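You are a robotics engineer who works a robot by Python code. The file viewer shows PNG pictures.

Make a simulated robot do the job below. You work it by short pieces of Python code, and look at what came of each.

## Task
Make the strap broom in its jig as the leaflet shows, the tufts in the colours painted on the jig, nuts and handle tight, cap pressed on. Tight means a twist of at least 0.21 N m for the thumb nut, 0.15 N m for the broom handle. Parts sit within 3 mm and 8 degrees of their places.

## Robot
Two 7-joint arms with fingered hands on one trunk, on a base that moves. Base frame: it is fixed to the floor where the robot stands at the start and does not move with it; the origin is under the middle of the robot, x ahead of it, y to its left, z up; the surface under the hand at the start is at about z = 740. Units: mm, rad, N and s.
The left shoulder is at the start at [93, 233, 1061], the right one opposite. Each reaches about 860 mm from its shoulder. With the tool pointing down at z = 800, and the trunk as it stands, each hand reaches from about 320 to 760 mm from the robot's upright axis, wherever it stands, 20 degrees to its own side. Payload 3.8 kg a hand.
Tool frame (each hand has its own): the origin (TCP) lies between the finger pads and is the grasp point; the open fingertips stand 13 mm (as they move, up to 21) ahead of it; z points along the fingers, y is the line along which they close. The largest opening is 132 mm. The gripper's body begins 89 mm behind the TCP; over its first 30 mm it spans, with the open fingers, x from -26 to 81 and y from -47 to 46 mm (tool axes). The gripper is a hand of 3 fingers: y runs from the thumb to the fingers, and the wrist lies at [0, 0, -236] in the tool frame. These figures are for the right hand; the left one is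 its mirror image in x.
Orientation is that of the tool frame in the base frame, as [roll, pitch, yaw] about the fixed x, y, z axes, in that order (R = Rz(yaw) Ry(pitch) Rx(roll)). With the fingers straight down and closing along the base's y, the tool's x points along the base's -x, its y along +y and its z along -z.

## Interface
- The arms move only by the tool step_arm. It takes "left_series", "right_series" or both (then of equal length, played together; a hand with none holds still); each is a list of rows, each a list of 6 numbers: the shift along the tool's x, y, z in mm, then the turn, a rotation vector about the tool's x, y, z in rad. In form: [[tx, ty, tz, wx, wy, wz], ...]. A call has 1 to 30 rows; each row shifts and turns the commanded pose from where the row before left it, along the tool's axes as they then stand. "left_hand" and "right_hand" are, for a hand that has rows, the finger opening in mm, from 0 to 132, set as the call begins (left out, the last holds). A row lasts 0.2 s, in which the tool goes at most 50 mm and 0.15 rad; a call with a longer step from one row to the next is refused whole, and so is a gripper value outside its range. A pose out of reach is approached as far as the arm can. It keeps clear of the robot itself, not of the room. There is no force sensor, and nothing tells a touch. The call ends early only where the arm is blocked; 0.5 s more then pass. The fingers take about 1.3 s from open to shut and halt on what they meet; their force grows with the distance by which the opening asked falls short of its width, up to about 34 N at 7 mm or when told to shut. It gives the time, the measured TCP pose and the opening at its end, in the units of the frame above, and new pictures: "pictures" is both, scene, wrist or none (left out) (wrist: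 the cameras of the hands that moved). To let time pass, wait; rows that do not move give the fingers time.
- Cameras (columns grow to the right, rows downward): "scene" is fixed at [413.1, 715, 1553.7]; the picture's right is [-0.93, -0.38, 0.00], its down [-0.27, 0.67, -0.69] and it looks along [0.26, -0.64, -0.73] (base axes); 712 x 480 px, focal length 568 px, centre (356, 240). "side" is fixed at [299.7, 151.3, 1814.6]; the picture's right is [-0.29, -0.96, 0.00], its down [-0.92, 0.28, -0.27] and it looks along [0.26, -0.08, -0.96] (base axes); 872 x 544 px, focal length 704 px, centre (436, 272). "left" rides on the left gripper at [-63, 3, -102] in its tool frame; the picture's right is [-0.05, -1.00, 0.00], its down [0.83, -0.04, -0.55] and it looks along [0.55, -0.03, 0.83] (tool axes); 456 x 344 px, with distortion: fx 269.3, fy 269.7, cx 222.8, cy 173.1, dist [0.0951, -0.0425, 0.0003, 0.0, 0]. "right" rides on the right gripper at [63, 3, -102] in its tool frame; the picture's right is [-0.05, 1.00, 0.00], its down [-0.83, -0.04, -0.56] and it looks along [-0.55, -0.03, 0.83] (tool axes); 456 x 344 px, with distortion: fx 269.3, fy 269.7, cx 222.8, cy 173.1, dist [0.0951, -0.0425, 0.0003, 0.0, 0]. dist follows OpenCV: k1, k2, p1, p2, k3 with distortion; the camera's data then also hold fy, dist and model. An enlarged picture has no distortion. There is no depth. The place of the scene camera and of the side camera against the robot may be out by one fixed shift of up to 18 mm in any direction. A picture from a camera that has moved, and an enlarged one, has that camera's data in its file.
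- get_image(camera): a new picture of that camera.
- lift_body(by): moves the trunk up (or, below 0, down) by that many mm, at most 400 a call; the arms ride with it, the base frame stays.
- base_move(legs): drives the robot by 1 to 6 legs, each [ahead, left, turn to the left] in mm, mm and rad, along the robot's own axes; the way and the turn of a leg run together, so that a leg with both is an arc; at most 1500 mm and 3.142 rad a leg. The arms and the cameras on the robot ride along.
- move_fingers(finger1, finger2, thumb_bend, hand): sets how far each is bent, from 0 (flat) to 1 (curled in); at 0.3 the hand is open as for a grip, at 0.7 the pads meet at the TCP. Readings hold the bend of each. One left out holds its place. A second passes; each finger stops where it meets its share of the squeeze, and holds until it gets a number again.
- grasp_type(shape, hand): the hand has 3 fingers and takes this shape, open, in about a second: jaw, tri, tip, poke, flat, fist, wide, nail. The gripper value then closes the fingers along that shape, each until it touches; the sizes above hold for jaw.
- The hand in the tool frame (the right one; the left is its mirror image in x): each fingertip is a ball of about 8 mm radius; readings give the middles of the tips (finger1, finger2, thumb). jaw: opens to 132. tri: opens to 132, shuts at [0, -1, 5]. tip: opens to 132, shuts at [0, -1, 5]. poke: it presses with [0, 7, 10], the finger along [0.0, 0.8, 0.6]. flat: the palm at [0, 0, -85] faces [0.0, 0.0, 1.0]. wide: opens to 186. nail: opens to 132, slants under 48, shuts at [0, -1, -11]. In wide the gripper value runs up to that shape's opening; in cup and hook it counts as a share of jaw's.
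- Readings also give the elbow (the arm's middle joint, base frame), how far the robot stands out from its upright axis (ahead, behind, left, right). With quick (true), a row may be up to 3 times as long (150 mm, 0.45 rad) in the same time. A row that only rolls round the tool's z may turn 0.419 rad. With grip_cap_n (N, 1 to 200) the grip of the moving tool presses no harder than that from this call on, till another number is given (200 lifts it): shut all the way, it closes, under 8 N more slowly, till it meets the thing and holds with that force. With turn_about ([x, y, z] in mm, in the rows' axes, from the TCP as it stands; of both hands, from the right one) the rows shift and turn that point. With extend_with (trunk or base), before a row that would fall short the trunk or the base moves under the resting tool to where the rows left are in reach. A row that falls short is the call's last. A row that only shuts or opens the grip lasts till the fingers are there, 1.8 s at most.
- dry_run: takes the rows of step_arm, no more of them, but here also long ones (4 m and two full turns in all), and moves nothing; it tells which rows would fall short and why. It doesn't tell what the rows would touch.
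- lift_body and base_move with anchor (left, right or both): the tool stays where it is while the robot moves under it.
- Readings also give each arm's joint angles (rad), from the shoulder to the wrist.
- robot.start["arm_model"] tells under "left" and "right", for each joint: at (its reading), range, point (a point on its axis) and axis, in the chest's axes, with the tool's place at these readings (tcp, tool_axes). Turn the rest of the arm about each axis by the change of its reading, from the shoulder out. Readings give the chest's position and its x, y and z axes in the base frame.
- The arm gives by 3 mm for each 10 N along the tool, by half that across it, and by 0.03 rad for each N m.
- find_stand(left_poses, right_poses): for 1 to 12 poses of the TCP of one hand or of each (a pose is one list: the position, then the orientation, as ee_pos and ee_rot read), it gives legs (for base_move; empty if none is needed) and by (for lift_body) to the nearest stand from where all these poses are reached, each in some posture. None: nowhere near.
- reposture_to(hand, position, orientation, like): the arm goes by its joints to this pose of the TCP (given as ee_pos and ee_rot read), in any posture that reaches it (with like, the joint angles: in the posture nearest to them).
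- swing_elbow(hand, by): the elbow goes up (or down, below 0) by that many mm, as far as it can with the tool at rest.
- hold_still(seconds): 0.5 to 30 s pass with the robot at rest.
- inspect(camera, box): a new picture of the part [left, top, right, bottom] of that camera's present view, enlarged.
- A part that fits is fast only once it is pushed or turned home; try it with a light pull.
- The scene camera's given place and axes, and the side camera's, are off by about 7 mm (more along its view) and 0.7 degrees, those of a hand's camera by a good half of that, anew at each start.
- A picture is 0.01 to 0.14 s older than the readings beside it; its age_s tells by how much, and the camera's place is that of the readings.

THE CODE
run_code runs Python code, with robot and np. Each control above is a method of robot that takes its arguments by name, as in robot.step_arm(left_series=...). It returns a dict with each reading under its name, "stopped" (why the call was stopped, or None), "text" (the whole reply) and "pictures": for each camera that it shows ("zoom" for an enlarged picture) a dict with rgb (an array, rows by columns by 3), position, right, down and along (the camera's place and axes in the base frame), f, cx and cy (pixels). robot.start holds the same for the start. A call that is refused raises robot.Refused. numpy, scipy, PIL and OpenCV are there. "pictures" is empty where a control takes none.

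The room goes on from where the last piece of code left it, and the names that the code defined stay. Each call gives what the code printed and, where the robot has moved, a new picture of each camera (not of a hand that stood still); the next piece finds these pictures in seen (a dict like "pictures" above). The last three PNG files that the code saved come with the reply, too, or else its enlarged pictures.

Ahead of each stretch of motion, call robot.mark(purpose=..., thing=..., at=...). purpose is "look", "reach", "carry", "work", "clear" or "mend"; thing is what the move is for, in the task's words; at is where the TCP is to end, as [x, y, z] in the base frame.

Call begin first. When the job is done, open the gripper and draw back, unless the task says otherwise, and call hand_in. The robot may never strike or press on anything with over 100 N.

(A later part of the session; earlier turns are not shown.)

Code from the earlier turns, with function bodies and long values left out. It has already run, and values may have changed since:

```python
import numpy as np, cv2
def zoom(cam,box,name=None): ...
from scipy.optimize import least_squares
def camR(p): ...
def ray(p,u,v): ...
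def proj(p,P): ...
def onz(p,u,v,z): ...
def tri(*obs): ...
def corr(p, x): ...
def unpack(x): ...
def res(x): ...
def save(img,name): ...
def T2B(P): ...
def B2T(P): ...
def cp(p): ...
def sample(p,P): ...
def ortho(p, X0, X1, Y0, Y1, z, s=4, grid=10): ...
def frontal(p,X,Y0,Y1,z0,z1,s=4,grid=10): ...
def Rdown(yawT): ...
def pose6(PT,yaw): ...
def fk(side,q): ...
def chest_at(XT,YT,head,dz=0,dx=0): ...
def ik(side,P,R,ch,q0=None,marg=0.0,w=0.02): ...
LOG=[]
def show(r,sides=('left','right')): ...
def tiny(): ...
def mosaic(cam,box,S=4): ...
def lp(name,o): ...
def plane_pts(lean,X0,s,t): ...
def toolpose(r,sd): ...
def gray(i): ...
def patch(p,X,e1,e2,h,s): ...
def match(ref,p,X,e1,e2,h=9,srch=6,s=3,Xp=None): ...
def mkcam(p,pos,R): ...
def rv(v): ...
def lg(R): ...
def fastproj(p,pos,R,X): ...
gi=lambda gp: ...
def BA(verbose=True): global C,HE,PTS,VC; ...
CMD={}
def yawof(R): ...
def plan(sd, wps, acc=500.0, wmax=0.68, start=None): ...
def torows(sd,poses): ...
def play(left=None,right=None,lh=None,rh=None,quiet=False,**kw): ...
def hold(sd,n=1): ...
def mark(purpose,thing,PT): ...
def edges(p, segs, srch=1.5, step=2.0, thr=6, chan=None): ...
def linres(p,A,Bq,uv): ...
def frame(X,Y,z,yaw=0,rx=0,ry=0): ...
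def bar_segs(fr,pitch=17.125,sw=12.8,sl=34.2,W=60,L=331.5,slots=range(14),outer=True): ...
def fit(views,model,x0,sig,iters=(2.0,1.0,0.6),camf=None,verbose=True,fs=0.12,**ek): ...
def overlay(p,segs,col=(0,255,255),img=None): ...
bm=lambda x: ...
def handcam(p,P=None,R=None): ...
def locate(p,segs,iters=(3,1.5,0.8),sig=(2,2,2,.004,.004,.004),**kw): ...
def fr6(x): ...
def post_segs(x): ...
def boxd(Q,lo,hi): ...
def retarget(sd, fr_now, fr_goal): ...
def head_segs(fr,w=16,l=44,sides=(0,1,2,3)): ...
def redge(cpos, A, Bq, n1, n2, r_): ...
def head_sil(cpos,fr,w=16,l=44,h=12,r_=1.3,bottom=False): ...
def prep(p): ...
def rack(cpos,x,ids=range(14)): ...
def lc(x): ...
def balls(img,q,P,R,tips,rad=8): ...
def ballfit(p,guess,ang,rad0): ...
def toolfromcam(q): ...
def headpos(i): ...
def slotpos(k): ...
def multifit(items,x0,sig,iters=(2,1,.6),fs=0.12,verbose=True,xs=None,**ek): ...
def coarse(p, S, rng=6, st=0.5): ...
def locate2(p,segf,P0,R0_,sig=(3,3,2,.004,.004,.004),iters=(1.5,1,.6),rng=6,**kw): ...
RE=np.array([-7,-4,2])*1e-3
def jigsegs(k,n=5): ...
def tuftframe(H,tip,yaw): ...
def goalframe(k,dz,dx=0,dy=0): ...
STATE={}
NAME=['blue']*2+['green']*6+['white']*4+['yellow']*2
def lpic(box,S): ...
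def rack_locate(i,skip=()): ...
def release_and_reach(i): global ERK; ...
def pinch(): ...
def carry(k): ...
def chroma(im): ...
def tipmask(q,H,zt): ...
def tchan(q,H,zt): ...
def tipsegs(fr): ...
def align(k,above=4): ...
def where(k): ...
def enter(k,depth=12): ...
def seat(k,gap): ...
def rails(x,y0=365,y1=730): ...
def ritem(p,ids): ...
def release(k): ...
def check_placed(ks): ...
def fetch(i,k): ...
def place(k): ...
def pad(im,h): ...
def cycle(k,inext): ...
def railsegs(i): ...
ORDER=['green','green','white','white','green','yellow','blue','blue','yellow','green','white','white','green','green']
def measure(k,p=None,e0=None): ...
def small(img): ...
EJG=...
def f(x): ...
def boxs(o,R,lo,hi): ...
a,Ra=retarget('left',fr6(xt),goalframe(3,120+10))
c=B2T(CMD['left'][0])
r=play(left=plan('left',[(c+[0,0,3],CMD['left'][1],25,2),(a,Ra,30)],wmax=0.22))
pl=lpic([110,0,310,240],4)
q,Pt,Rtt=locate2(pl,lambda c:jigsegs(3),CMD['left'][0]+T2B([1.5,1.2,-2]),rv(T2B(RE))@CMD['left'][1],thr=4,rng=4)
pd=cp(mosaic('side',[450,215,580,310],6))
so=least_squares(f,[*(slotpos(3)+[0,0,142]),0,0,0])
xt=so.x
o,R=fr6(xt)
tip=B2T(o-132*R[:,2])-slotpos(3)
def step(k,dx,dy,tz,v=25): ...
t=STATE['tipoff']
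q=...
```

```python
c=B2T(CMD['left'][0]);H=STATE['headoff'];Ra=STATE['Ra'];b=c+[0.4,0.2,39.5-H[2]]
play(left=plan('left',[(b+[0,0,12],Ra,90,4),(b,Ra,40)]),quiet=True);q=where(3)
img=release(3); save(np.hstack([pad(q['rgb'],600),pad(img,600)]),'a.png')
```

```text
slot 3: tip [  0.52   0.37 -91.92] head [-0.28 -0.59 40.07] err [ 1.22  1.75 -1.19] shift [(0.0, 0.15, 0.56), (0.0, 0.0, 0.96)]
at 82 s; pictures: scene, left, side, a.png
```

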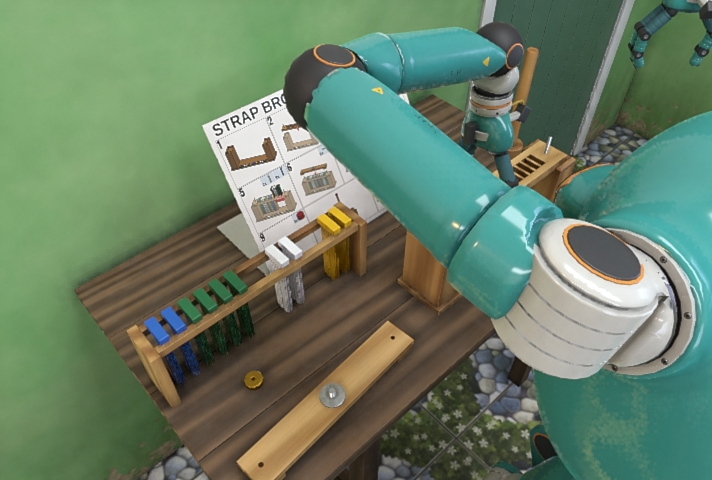

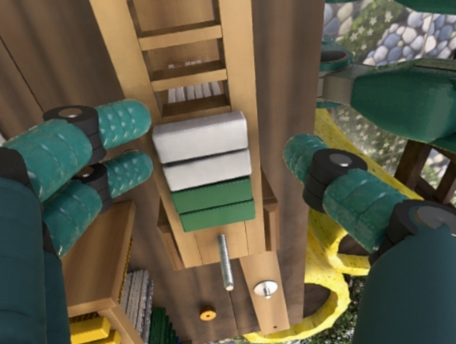

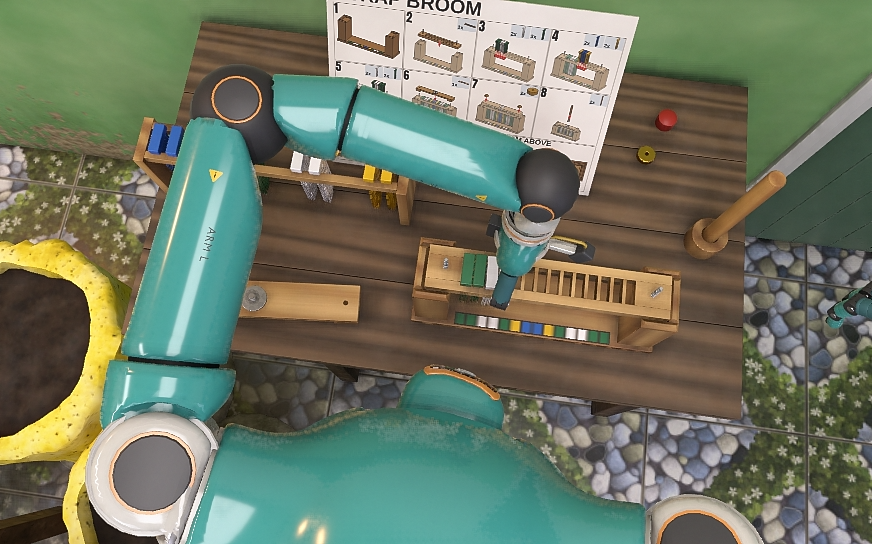

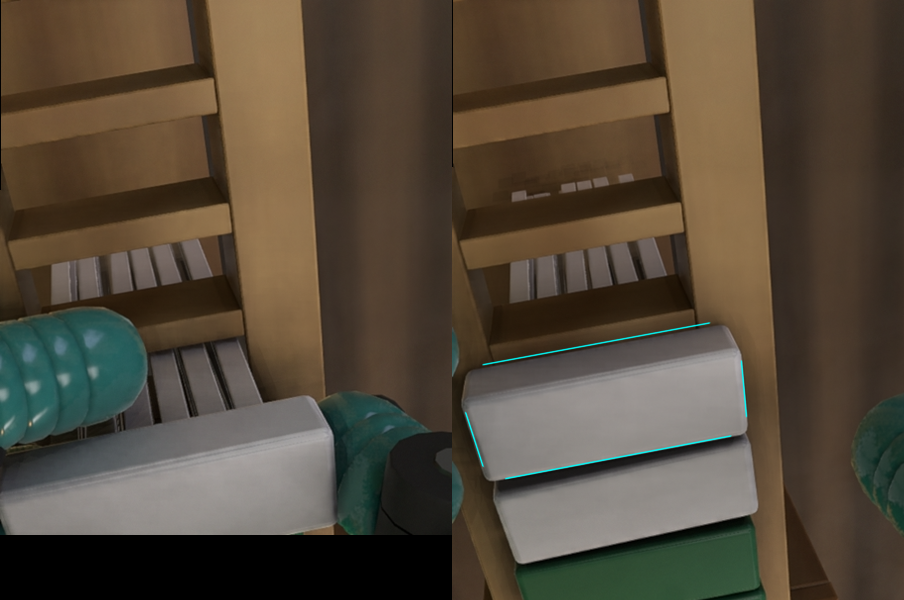

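```python
def place(k):
    mark('carry',STATE['name']+' tuft',slotpos(k)+[0,0,24])
    a,Ra=retarget('left',STATE['now'],goalframe(k,120+3.0,-0.2,0.0)); c=B2T(CMD['left'][0]); STATE['Ra']=Ra
    mid=np.r_[a[:2],a[2]+0.5*(c[2]-a[2])]
    play(left=plan('left',[(mid,Ra,25,2),(a,Ra,22)],wmax=0.1),quiet=True); q=where(k)
    for n in range(3):
        t=STATE['tipoff']
        if STATE['shift']>0.5 or abs(t[0])>3 or abs(t[1])>2: return False,q['rgb']
        if abs(t[0])<0.85 and abs(t[1])<0.55: break
        q=step(k,-t[0]*.85,-t[1]*.85,min(t[2],2.4),v=12)
    else: return False,q['rgb']
    q=step(k,-t[0]*.4,-t[1]*.4,-3.8,v=22)
    if STATE['shift']>0.4 or STATE['tipoff'][2]>-2.5: return False,q['rgb']
    c=B2T(CMD['left'][0]);H=STATE['headoff']
    b=c+[-H[0]*.8,(-0.3-H[1])*.8,12+9.5-H[2]]
    play(left=plan('left',[(c+[0,0,-8],Ra,45,3),(b+[0,0,12],Ra,120,4),(b,Ra,45)]),quiet=True); q=where(k)
    if STATE['headoff'][2]>24.5 or np.abs(STATE['headoff'][:2]).max()>1.8: return False,q['rgb']
    return True,release(k)
def carry(k):
    c=B2T(CMD['left'][0]); h=slotpos(k)+[-2.2,-0.3,132+1.6+11]-EJG; Rj=rv(T2B(STATE['pre']))@Rdown(0)
    mark('carry',STATE['name']+' tuft',slotpos(k)+[0,0,24])
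    top=1078 if k<5 else 1068
    r=play(left=plan('left',[(c+[0,0,18],0,70),([c[0],c[1],top],0,200,45),([h[0],h[1],top+6],Rj,235,20),(h+[0,0,8],Rj,100,2),(h,Rj,30)]),quiet=True)
    print(r['t'],r['left_opening'],r['left_fingertips'],r['left_joint angles']); STATE['k']=k
STATE['pre']=np.array([14,-17,0])*1e-3;ERK=np.array([5.3,3.0,-4.4]);EJG=np.array([1.2,1.5,-2.0])
img=fetch(5,4); save(small(img),'a.png')
```

```text
t 85.8 left rows 15 T [600.5  586.55 886.4 ] err [ 0.6   1.08 -0.7 ] rot [ 0.  -0.6  2.3] open 57.5 q [ 1.6   1.43 -1.52  1.77 -1.46  1.26 -2.42]
fit [(328, 0.054)]
at head 5 off [-0.55  0.15  0.27] err [ 4.75  3.15 -4.13] rot [-4.25 -7.1   1.16]
pinch 39.6 [[-12.4, 30.6, 6.0], [12.0, 28.9, 5.4], [-0.1, -25.8, 4.2]]
91.4 37.7 [[-11.8, 28.0, 5.2], [12.4, 29.4, 5.7], [-0.1, -25.8, 4.2]] [2.192, 0.565, -1.405, 1.791, -1.203, 1.457, -1.422]
fit [(65, 0.06)]
slot 4: head [ -2.1   -0.35 142.26] tip [-3.52  0.28 10.26] yaw 20 | in hand head [0.13 3.31 2.04] tip [ -0.2   -0.73 133.99] | err [-2.05  1.29 -2.36]
at 91 s; pictures: scene, left, side, a.png
```

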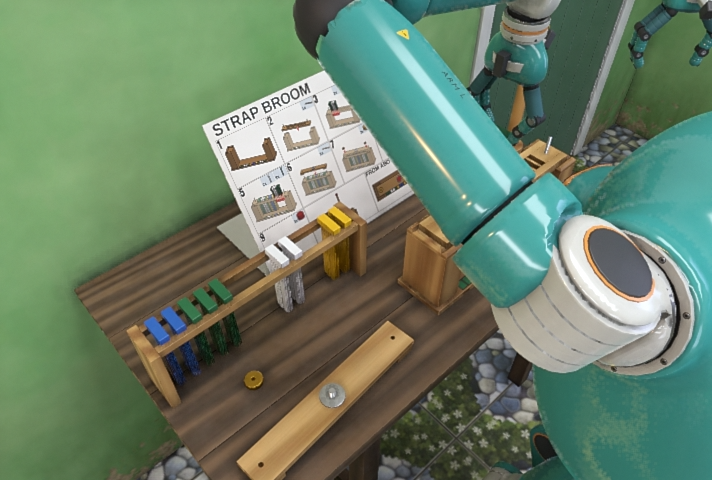

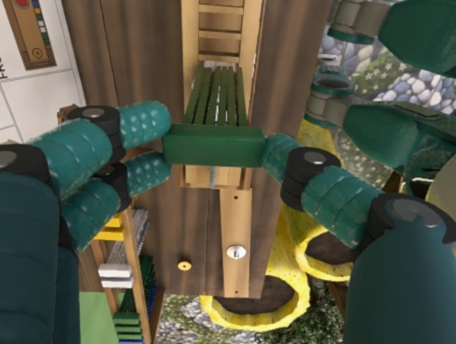

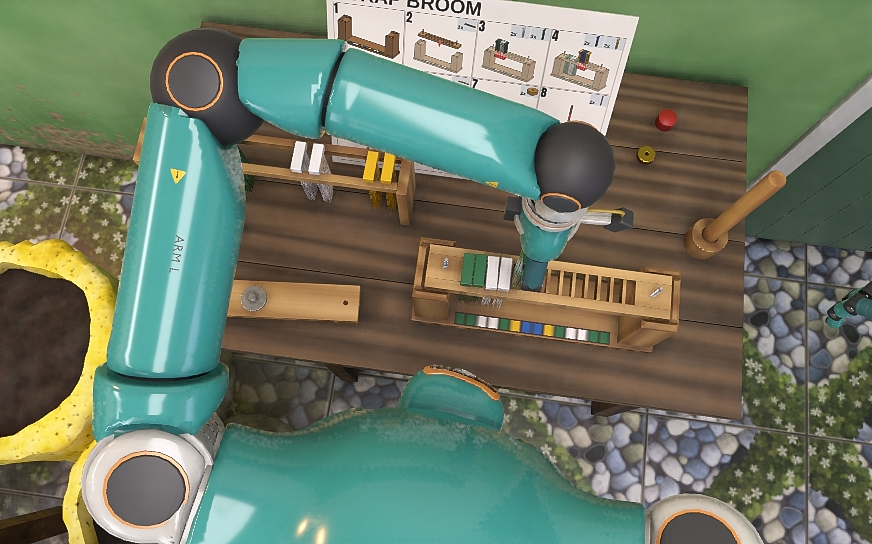

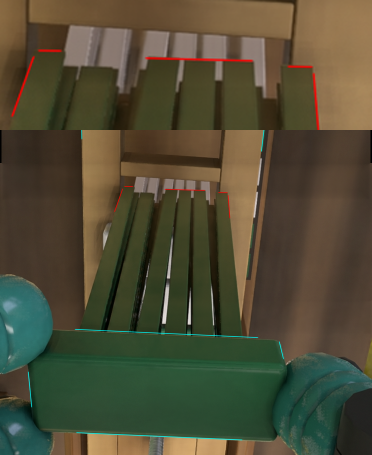

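```python
ERK=np.array([3.6,2.2,-3.9]);EJG=np.array([0.3,1.5,-2.2]);STATE['pre']=np.array([12,-20,-8])*1e-3
cycle(4,13)
```

```text
slot 4: tip [1.77 0.29 4.28] head [  1.56   0.3  136.29] err [-0.25  1.62 -1.1 ] shift [(0.0, 1.2, 0.81), (0.0, 0.0, 0.96)]
HALTED
at 92 s; pictures: scene, left, side, a.png
```

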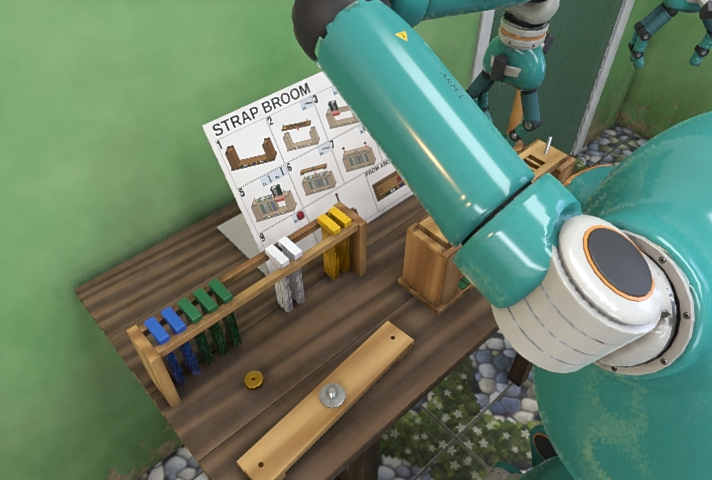

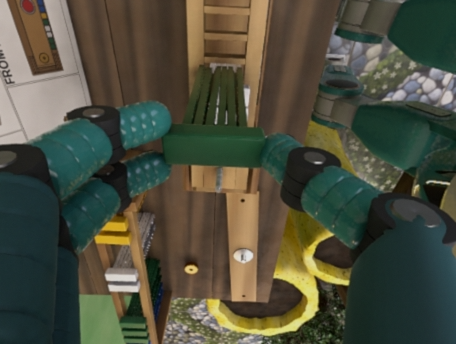

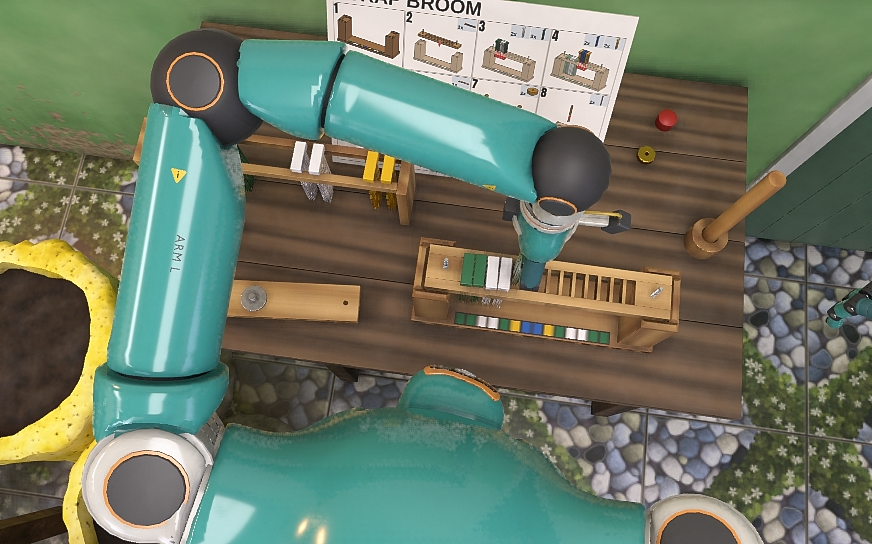

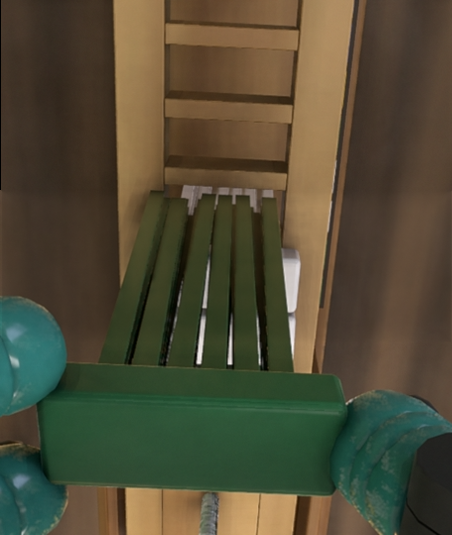

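```python
_where=where
def where(k):
    p=lpic([150,0,300,180],3)
    q,Pt,Rtt=locate2(p,lambda c:jigsegs(k),CMD['left'][0]+T2B(STATE['err']),rv(T2B(RE))@CMD['left'][1],thr=4,rng=3,verbose=False)
    sp=slotpos(k);tip=B2T(Pt+Rtt@STATE['tipin'])-sp;H=B2T(Pt+Rtt@STATE['headin'])-sp;sh=[]
    def cpatch(pp,x0,x1,y0,y1):
        xx,yy=np.meshgrid(np.arange(x0,x1,1/800),np.arange(y0,y1,1/800))
        return gray(cv2.remap(pp['rgb'],(xx*pp['f']+pp['cx']-.5).astype(np.float32),(yy*pp['f']+pp['cy']-.5).astype(np.float32),cv2.INTER_LINEAR))
    for (x0,x1,y0,y1) in((-.10,.08,-.215,-.10),(-.21,-.15,-.2,-.06)):
        t=cpatch(STATE['ref'],x0,x1,y0,y1);im=cpatch(p,x0-.02,x1+.02,y0-.02,y1+.02)
        c=cv2.matchTemplate(im,t,cv2.TM_CCOEFF_NORMED);_,m,_,(i,j)=cv2.minMaxLoc(c);sh.append((round((i-16)*.15,2),round((j-16)*.15,2),round(m,2)))
    STATE.update(err=B2T(Pt-CMD['left'][0]),tipoff=tip,headoff=H,q=q,shift=max(abs(sh[0][0]),abs(sh[1][0])+abs(sh[1][1])))
    print(f'  slot {k}: tip {tip} head {H} err {STATE["err"]} shift {sh}')
    return q
def place(k,resume=False):
    mark('carry',STATE['name']+' tuft',slotpos(k)+[0,0,24])
    if not resume:
        a,Ra=retarget('left',STATE['now'],goalframe(k,120+2.4,-1.2,-0.1)); c=B2T(CMD['left'][0]); STATE['Ra']=Ra
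        mid=np.r_[a[:2],a[2]+0.5*(c[2]-a[2])]
        play(left=plan('left',[(mid,Ra,25,2),(a,Ra,22)],wmax=0.1),quiet=True)
    q=where(k);Ra=STATE['Ra']
    for n in range(3):
        t=STATE['tipoff']
        if STATE['shift']>0.5 or abs(t[0])>3 or abs(t[1])>2: return False,q['rgb']
        if abs(t[0])<0.85 and abs(t[1])<0.55: break
        q=step(k,-t[0]*.85,-t[1]*.85,min(t[2],2.4),v=12)
    else: return False,q['rgb']
    q=step(k,-t[0]*.4,-t[1]*.4,-3.8,v=22)
    if STATE['shift']>0.4 or STATE['tipoff'][2]>-2.3: return False,q['rgb']
    c=B2T(CMD['left'][0]);H=STATE['headoff']
    b=c+[-H[0]*.8,(-0.3-H[1])*.8,12+9.5-H[2]]
    play(left=plan('left',[(c+[0,0,-8],Ra,45,3),(b+[0,0,12],Ra,120,4),(b,Ra,45)]),quiet=True); q=where(k)
    if STATE['headoff'][2]>24.5 or np.abs(STATE['headoff'][:2]).max()>1.8: return False,q['rgb']
    return True,release(k)
def cycle(k,inext,resume=False):
    ok,img=place(k,resume); a=cv2.resize(img[150:550],None,fx=.8,fy=.8,interpolation=cv2.INTER_AREA)
    if not ok: print('HALTED'); save(img,'a.png'); return
    if inext is None: save(a,'a.png'); return
    assert NAME[inext]==ORDER[k+1]
    b=small(fetch(inext,k+1)); save(np.hstack([pad(a,455),pad(b,455)]),'a.png')
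cycle(4,13,True)
```

```text
slot 4: tip [1.78 0.29 4.32] head [  1.62   0.29 136.33] err [-0.19  1.61 -1.06] shift [(0.0, 1.2, 0.81), (0.0, 0.0, 0.96)]
  slot 4: tip [0.71 0.52 2.12] head [  0.57   0.5  134.13] err [ 0.27  2.06 -1.34] shift [(0.0, 1.35, 0.77), (0.0, 0.0, 0.96)]
  slot 4: tip [ 0.39  0.42 -4.36] head [  0.25   0.41 127.65] err [ 0.24  2.17 -1.9 ] shift [(0.0, 0.15, 0.75), (0.0, 0.0, 0.96)]
  slot 4: tip [   1.47   -0.98 -110.79] head [ 1.33 -1.07 21.22] err [ 1.53  1.26 -2.18] shift [(0.3, 0.15, 0.3), (0.15, 0.15, 0.75)]
t 99.6 left rows 11 T [602.13 375.86 886.4 ] err [ 0.91 -1.06 -0.2 ] rot [-5.  -4.6  2.3] open 57.4 q [ 1.81  0.97 -1.59  1.75 -1.47  1.27 -1.96]
fit [(217, 0.037)]
at head 13 off [ 0.15 -1.79  0.8 ] err [ 3.75  0.41 -3.1 ] rot [-6.86 -5.58  1.89]
fit [(216, 0.042)]
  corrected, off [ 0.89  0.35 -0.36]
pinch 42.6 [[-12.6, 34.0, 5.0], [11.7, 29.6, 4.8], [-0.8, -27.3, 5.2]]
104.7 39.4 [[-11.8, 28.9, 3.8], [12.3, 27.6, 4.4], [0.0, -25.1, 4.1]] [2.244, 0.522, -1.449, 1.733, -1.171, 1.422, -1.452]
fit [(74, 0.064)]
slot 5: head [  0.12  -1.32 143.8 ] tip [-1.87 -0.74 11.8 ] yaw -24 | in hand head [-0.37  3.16  1.23] tip [ -0.46  -1.97 133.15] | err [-0.56  0.86 -1.85]
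at 105 s; pictures: scene, left, side, a.png
```

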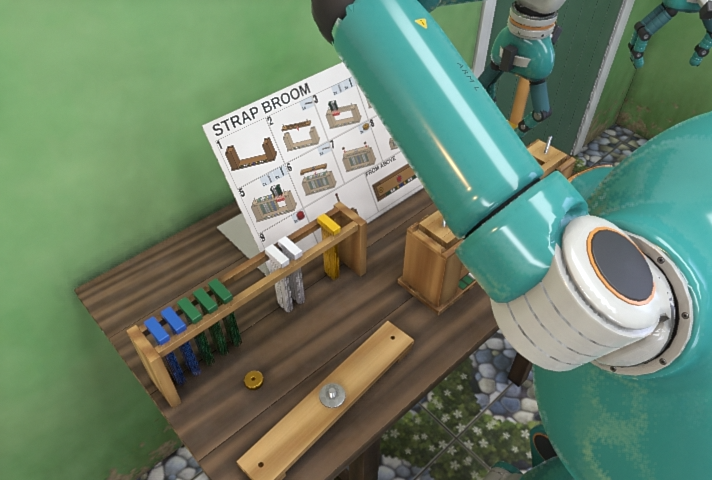

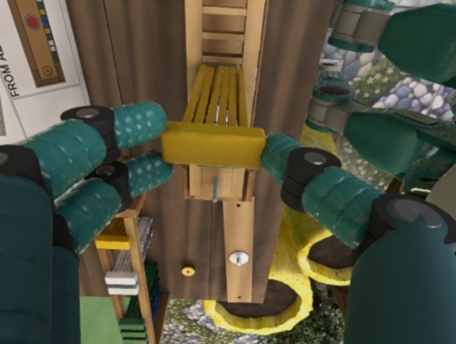

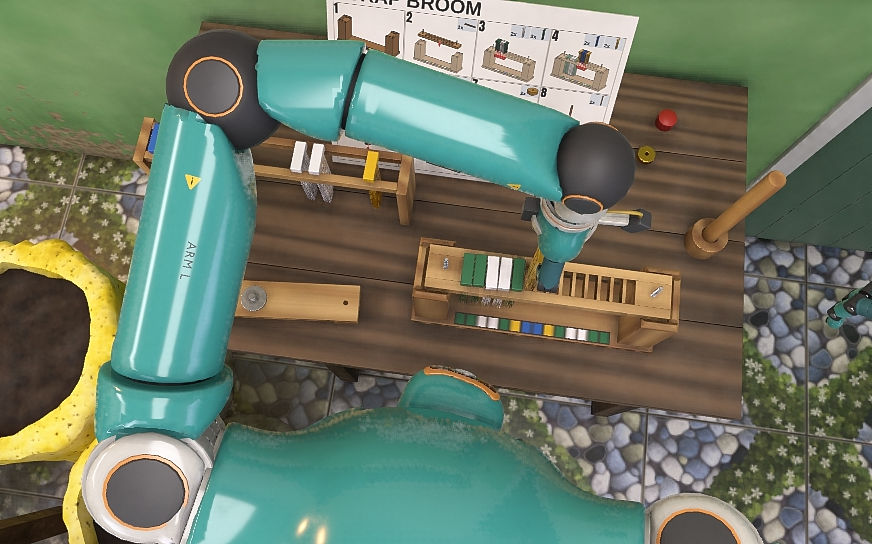

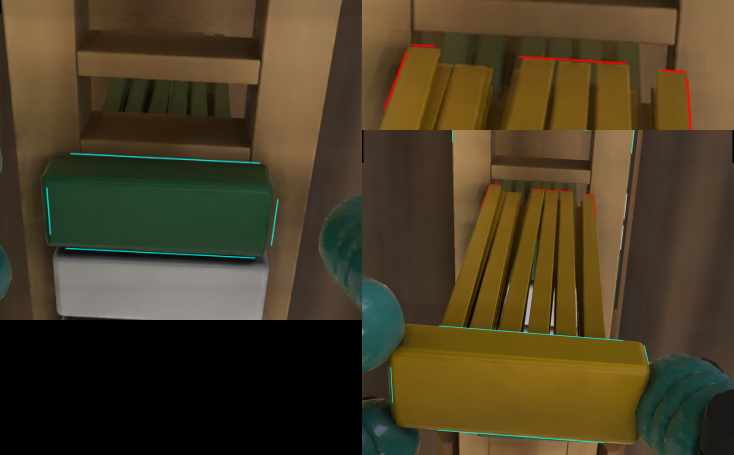

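```python
ERK=np.array([5.6,3.0,-4.3]);EJG=np.array([0.0,1.2,-2.0]);STATE['pre']=np.array([10,-24,0])*1e-3
cycle(5,1)
```

```text
slot 5: tip [-0.44  0.77  2.15] head [ -0.48   0.75 134.17] err [ 0.17  1.69 -2.09] shift [(0.0, 0.0, 0.9), (0.0, 0.0, 0.98)]
  slot 5: tip [-0.15 -0.23  2.17] head [ -0.15  -0.23 134.18] err [ 0.12  1.36 -2.08] shift [(0.0, 0.0, 0.91), (0.0, 0.0, 0.98)]
  slot 5: tip [-0.16 -0.55 -3.9 ] head [ -0.16  -0.57 128.12] err [ 0.05  0.94 -2.17] shift [(0.0, 0.0, 0.91), (0.0, 0.0, 0.98)]
  slot 5: tip [   0.97    0.16 -109.16] head [ 1.    0.08 22.86] err [ 1.09  1.37 -0.81] shift [(0.15, 0.0, 0.6), (0.0, -0.15, 0.95)]
t 114.0 left rows 18 T [599.18 691.44 884.4 ] err [-0.61  1.29 -2.6 ] rot [-5.  -0.6  0.3] open 57.2 q [ 1.69  1.56 -1.74  1.61 -1.33  1.17 -2.76]
fit [(171, 0.076)]
at head 1 off [-0.    1.2  -0.18] err [ 5.6   4.2  -4.48] rot [-4.16 -7.87 -0.48]
fit [(171, 0.071)]
  corrected, off [-0.06 -0.35 -0.36]
pinch 40.0 [[-12.2, 28.3, 5.3], [12.3, 29.4, 5.6], [0.2, -27.3, 4.0]]
120.7 38.0 [[-12.2, 25.6, 4.8], [12.3, 28.3, 5.3], [0.2, -27.3, 4.0]] [2.295, 0.473, -1.522, 1.67, -1.122, 1.365, -1.48]
fit [(74, 0.054)]
slot 6: head [  0.44   0.99 143.58] tip [ 0.05  3.04 11.58] yaw 17 | in hand head [0.46 2.11 1.29] tip [  2.06  -1.98 133.24] | err [ 0.5   2.02 -1.79]
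at 121 s; pictures: scene, left, side, a.png
```

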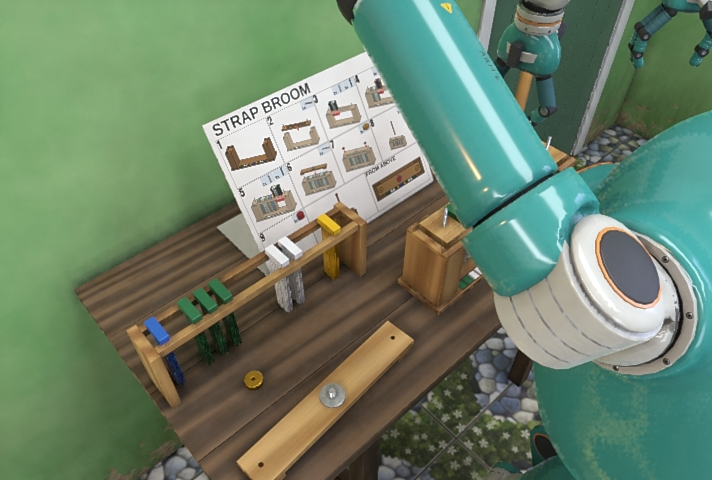

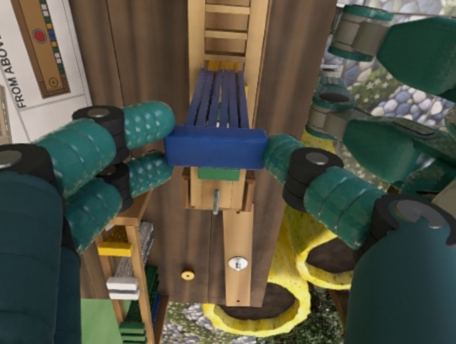

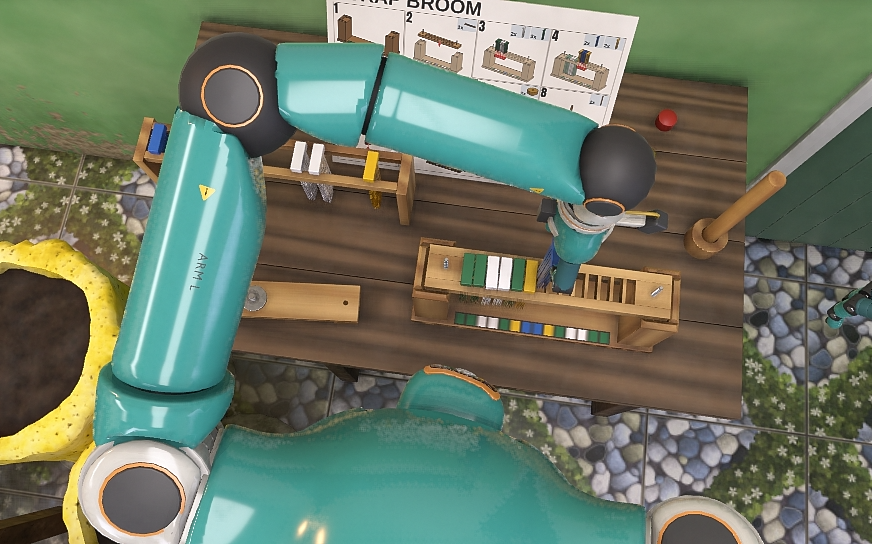

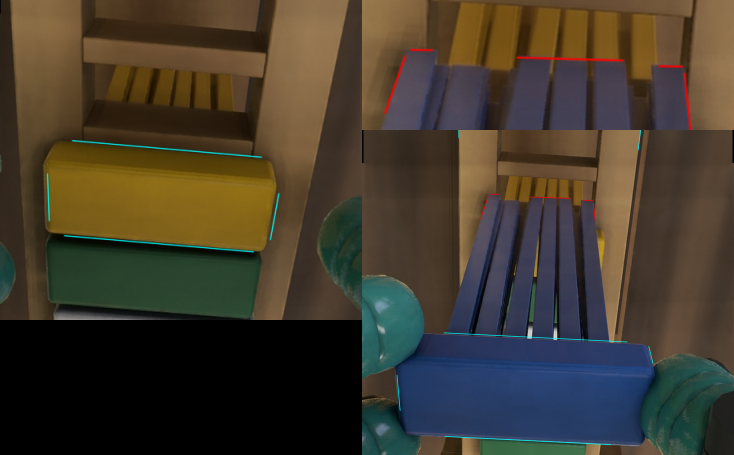

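```python
ERK=np.array([5.7,4.0,-4.5]);EJG=np.array([0.1,1.6,-1.9]);STATE['pre']=np.array([5,-24,-3])*1e-3
def place(k,resume=False):
    mark('carry',STATE['name']+' tuft',slotpos(k)+[0,0,24])
    if not resume:
        a,Ra=retarget('left',STATE['now'],goalframe(k,120+2.6,-0.8,-0.15)); c=B2T(CMD['left'][0]); STATE['Ra']=Ra
        mid=np.r_[a[:2],a[2]+0.5*(c[2]-a[2])]
        play(left=plan('left',[(mid,Ra,25,2),(a,Ra,22)],wmax=0.1),quiet=True)
    q=where(k);Ra=STATE['Ra']
    for n in range(3):
        t=STATE['tipoff']
        if STATE['shift']>0.5 or abs(t[0])>3 or abs(t[1])>2: return False,q['rgb']
        if abs(t[0])<0.9 and abs(t[1])<0.65: break
        q=step(k,-t[0]*.8,-t[1]*.7,min(t[2],2.4),v=12)
    else: return False,q['rgb']
    q=step(k,-t[0]*.4,-t[1]*.4,-3.8,v=22)
    if STATE['shift']>0.4 or STATE['tipoff'][2]>-2.3: return False,q['rgb']
    c=B2T(CMD['left'][0]);H=STATE['headoff']
    b=c+[-H[0]*.8-0.6,(-0.3-H[1])*.8,12+9.3-H[2]]
    play(left=plan('left',[(c+[0,0,-8],Ra,45,3),(b+[0,0,12],Ra,120,4),(b,Ra,45)]),quiet=True); q=where(k)
    if STATE['headoff'][2]>24.5 or np.abs(STATE['headoff'][:2]).max()>1.8: return False,q['rgb']
    return True,release(k)
cycle(6,0)
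```

```text
slot 6: tip [-0.43 -0.6   2.41] head [ -0.45  -0.59 134.43] err [ 0.89  1.54 -1.99] shift [(0.0, 0.0, 0.73), (0.0, 0.0, 0.98)]
  slot 6: tip [ 0.01 -0.62 -3.13] head [  0.03  -0.61 128.88] err [ 1.2   1.28 -1.32] shift [(0.0, 0.0, 0.72), (0.0, 0.0, 0.98)]
  slot 6: tip [  -0.54   -0.5  -111.55] head [-0.5  -0.56 20.47] err [ 1.29  1.09 -2.15] shift [(-0.3, 2.1, 0.2), (0.0, 0.15, 0.82)]
t 129.7 left rows 19 T [600.91 717.88 886.9 ] err [ 1.17  2.57 -0.3 ] rot [-4.  -2.6  2.3] open 57.6 q [ 1.72  1.57 -1.82  1.55 -1.29  1.15 -2.85]
fit [(99, 0.054)]
at head 0 off [ 0.34  0.63 -0.04] err [ 6.04  4.63 -4.54] rot [-9.17 -6.45 -0.62]
pinch 41.2 [[-12.7, 30.1, 5.3], [11.9, 30.5, 4.3], [-0.1, -26.3, 3.2]]
135.9 38.5 [[-11.8, 27.9, 4.2], [12.5, 29.9, 3.7], [-1.0, -25.2, 4.3]] [2.335, 0.421, -1.56, 1.604, -1.077, 1.335, -1.513]
fit [(68, 0.065)]
slot 7: head [  1.41  -0.96 144.26] tip [ 1.82 -1.35 12.26] yaw 9 | in hand head [-0.23  3.76  1.54] tip [ -0.38   0.51 133.5 ] | err [-0.09  1.17 -0.81]
at 136 s; pictures: scene, left, side, a.png
```

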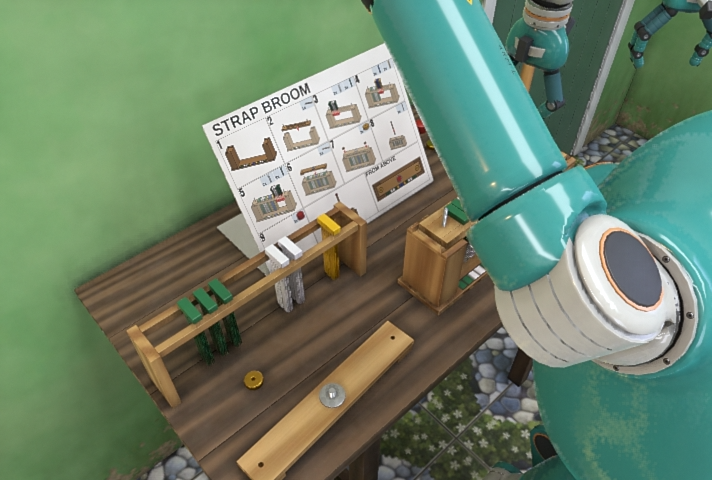

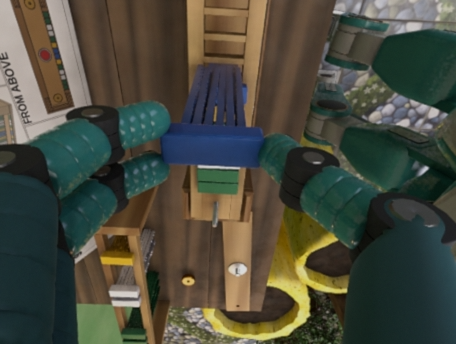

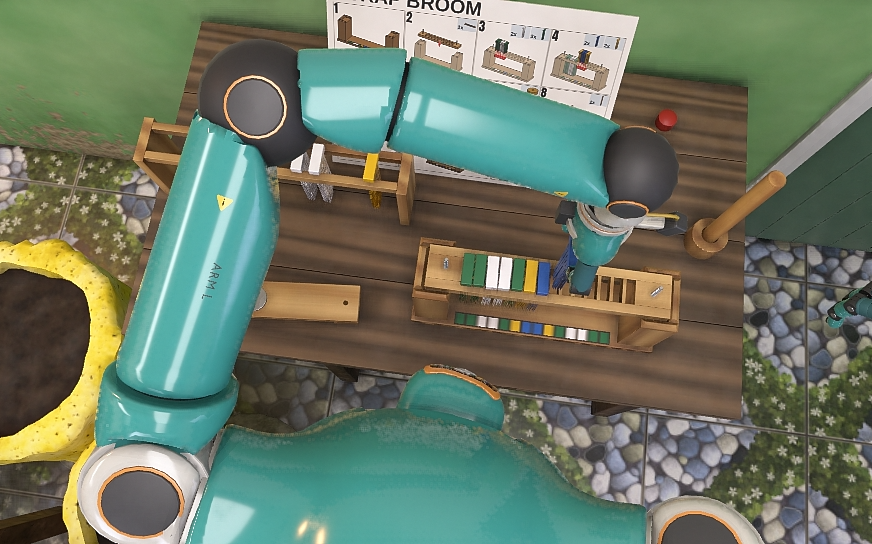

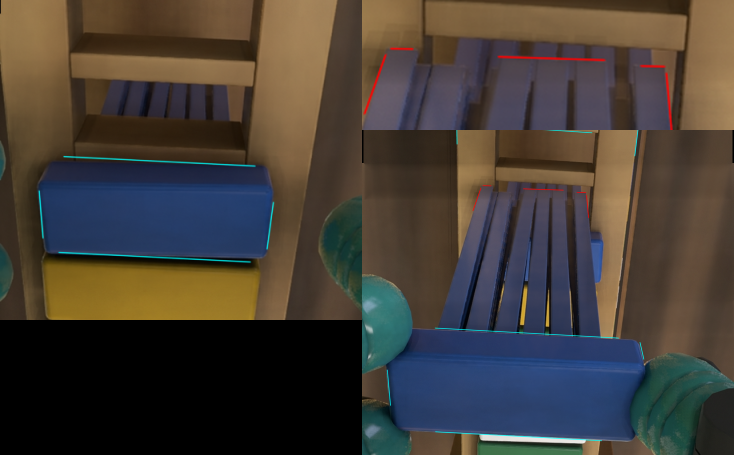

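```python
ERK=np.array([3.9,1.5,-3.5]);EJG=np.array([0.3,1.4,-1.5])
cycle(7,12)
```

```text
slot 7: tip [-0.31  0.3   2.36] head [ -0.34   0.26 134.36] err [ 0.38  1.59 -1.05] shift [(0.0, 0.0, 0.8), (0.0, 0.0, 0.96)]
  slot 7: tip [-1.61  0.35 -3.54] head [ -1.56   0.33 128.46] err [-0.97  1.78 -0.79] shift [(0.0, 0.0, 0.8), (0.0, 0.0, 0.95)]
  slot 7: tip [   0.24   -1.09 -111.3 ] head [ 0.26 -1.18 20.7 ] err [ 0.21  0.77 -1.39] shift [(0.0, 0.0, 0.36), (-0.6, 1.05, 0.65)]
t 143.7 left rows 13 T [600.87 404.43 884.8 ] err [-0.1   0.64 -1.4 ] rot [-7.   0.6 -3.7] open 57.7 q [ 1.93  1.01 -1.83  1.76 -1.37  1.11 -2.04]
fit [(233, 0.047)]
at head 12 off [-0.27  2.18 -0.26] err [ 3.63  3.68 -3.76] rot [-15.93  -3.64  -1.93]
fit [(232, 0.044)]
  corrected, off [0.39 0.36 0.79]
pinch 38.8 [[-12.1, 28.6, 5.4], [12.8, 29.5, 6.3], [-0.5, -27.2, 3.6]]
149.5 36.1 [[-12.6, 27.7, 5.2], [12.1, 25.6, 5.2], [-0.5, -27.2, 3.6]] [2.349, 0.361, -1.604, 1.536, -1.038, 1.304, -1.55]
fit [(73, 0.135)]
slot 8: head [ -0.57  -0.15 141.47] tip [ 0.92 -0.83  9.47] yaw -44 | in hand head [-0.9   2.27  2.5 ] tip [ -1.42   0.1  134.5 ] | err [-0.41  2.46 -2.19]
at 149 s; pictures: scene, left, side, a.png
```

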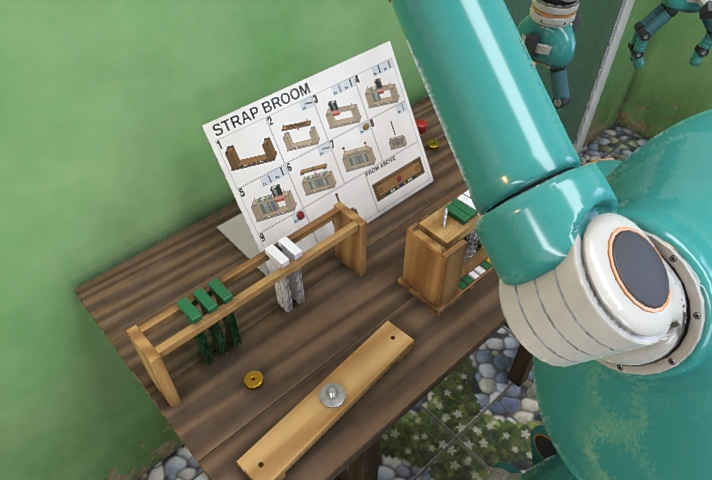

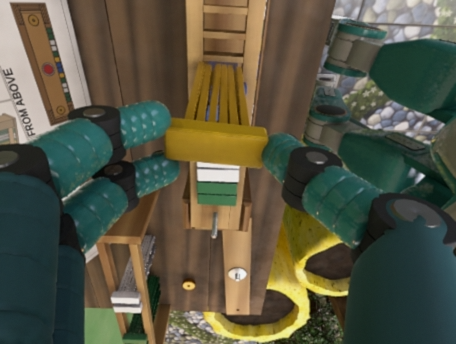

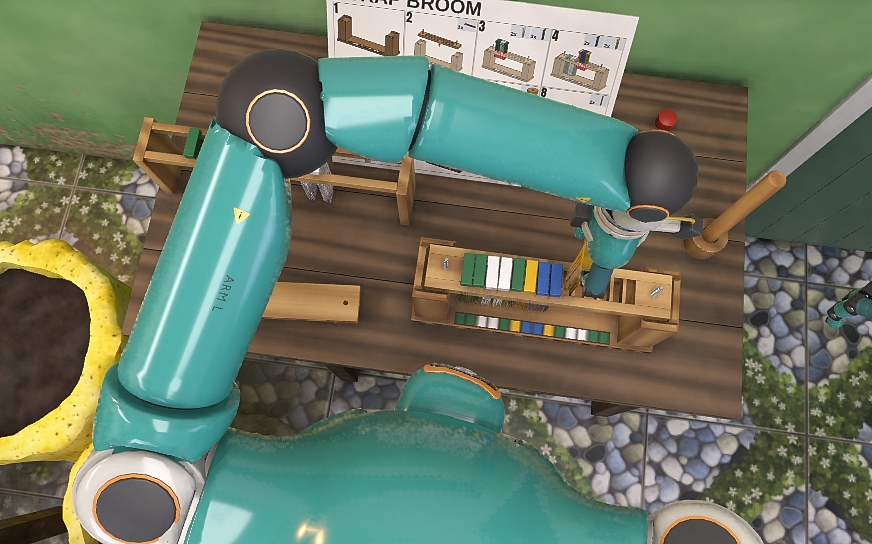

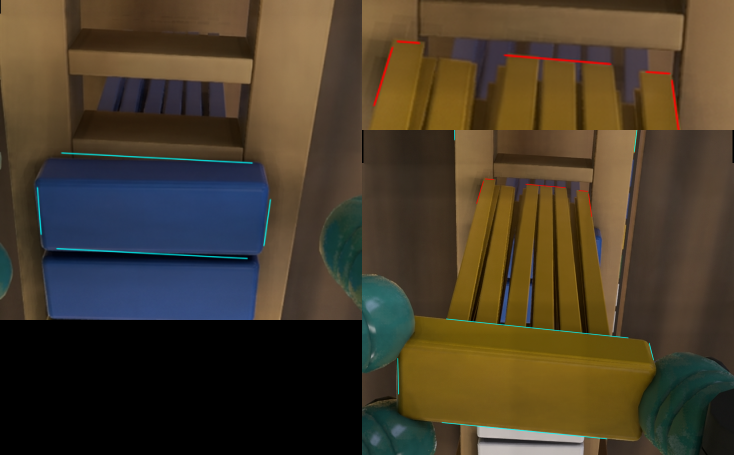

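```python
print(LOG[-1]['chest position'],LOG[-1]['chest axes'],LOG[-1]['left_elbow'])
ERK=np.array([5.0,3.9,-4.2]);EJG=np.array([0.0,1.8,-1.8])
cycle(8,4)
```

```text
[214.2, 186.4, 1161.9] [[0.8586, -0.4547, -0.2369], [0.468, 0.8837, -0.0001], [0.2093, -0.1108, 0.9715]] [566.3, 180.4, 1337.8]
  slot 8: tip [0.05 0.04 3.31] head [  0.03   0.13 135.32] err [ 0.28  2.73 -1.45] shift [(0.15, 0.15, 0.92), (-0.3, 0.0, 0.93)]
  slot 8: tip [-0.01 -0.32 -3.41] head [  0.01  -0.2  128.6 ] err [ 0.28  2.42 -1.06] shift [(0.15, 0.15, 0.93), (-0.45, 0.0, 0.92)]
HALTED
at 151 s; pictures: scene, left, side, a.png
```

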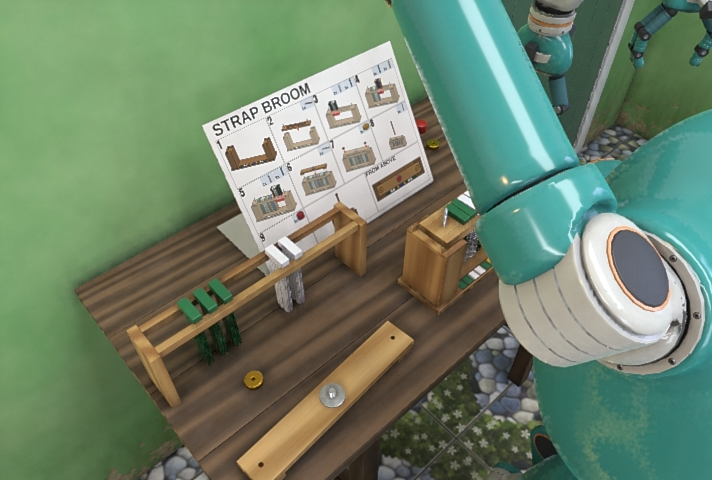

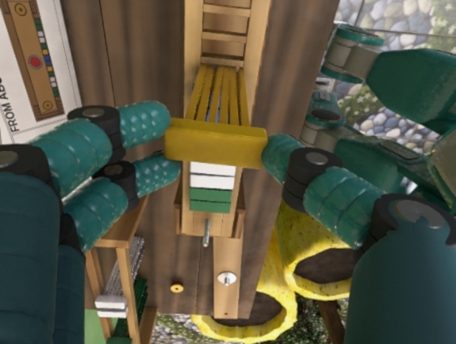

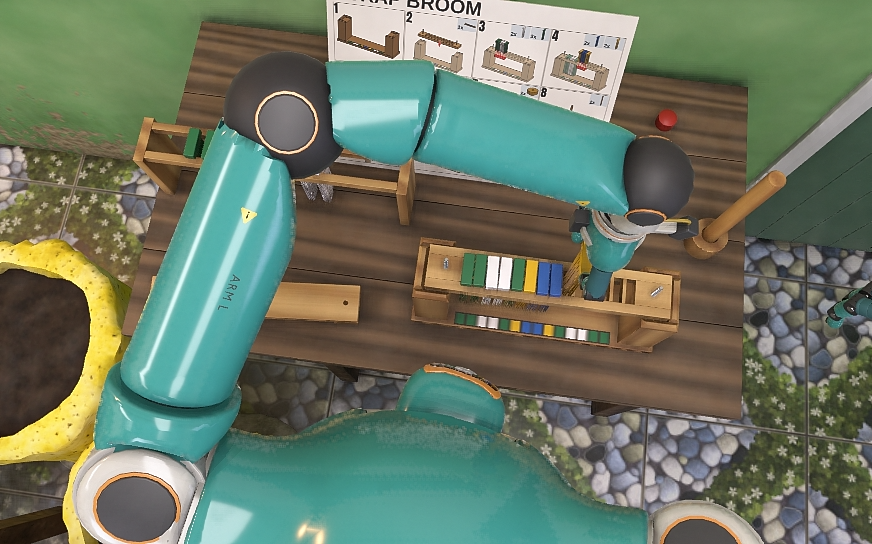

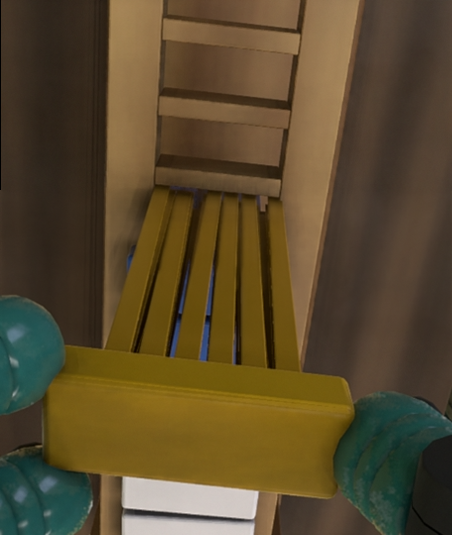

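```python
def finish(k,gap=9.3):
    c=B2T(CMD['left'][0]);H=STATE['headoff'];Ra=STATE['Ra']
    b=c+[-H[0]*.8-0.6,(-0.3-H[1])*.8,12+gap-H[2]]
    play(left=plan('left',[(c+[0,0,-8],Ra,45,3),(b+[0,0,12],Ra,120,4),(b,Ra,45)]),quiet=True); q=where(k)
    if STATE['headoff'][2]>24.5 or np.abs(STATE['headoff'][:2]).max()>1.8: return False,q['rgb']
    return True,release(k)
def nextone(k,inext,img):
    a=cv2.resize(img[150:550],None,fx=.8,fy=.8,interpolation=cv2.INTER_AREA);assert NAME[inext]==ORDER[k+1]
    b=small(fetch(inext,k+1)); save(np.hstack([pad(a,455),pad(b,455)]),'a.png')
print(LOG[-1]['left_fingertips'])
ok,img=finish(8,10.3)
if ok: nextone(8,4,img)
else: save(img,'a.png')
```

```text
[[-12.6, 27.7, 5.2], [12.1, 25.6, 5.2], [-0.5, -27.2, 3.6]]
  slot 8: tip [  -0.41   -0.33 -109.22] head [-0.37 -0.29 22.79] err [ 0.51  2.4  -0.57] shift [(-0.15, 0.3, 0.78), (-0.6, -0.15, 0.9)]
t 158.7 left rows 17 T [600.8  613.43 885.1 ] err [ 0.55  2.69 -1.8 ] rot [-4.  -3.6  7.3] open 58.5 q [ 1.9   1.46 -1.94  1.75 -1.33  1.1  -2.52]
fit [(234, 0.027)]
at head 4 off [-0.07  0.86 -0.1 ] err [ 4.93  4.76 -4.3 ] rot [ -3.44 -10.26   3.92]
fit [(231, 0.03)]
  corrected, off [-0.29 -0.45 -0.14]
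pinch 41.4 [[-12.3, 29.6, 4.8], [11.4, 29.8, 6.1], [-0.2, -26.8, 2.6]]
165.1 39.4 [[-12.0, 27.7, 4.9], [12.0, 29.3, 5.2], [0.1, -27.0, 4.7]] [2.468, 0.319, -1.656, 1.468, -0.942, 1.29, -1.588]
fit [(74, 0.077)]
slot 9: head [  0.82   0.02 143.84] tip [ 0.05  0.32 11.84] yaw 7 | in hand head [0.65 3.43 1.52] tip [  1.17  -0.98 133.45] | err [-0.45  1.48 -1.14]
at 165 s; pictures: scene, left, side, a.png
```

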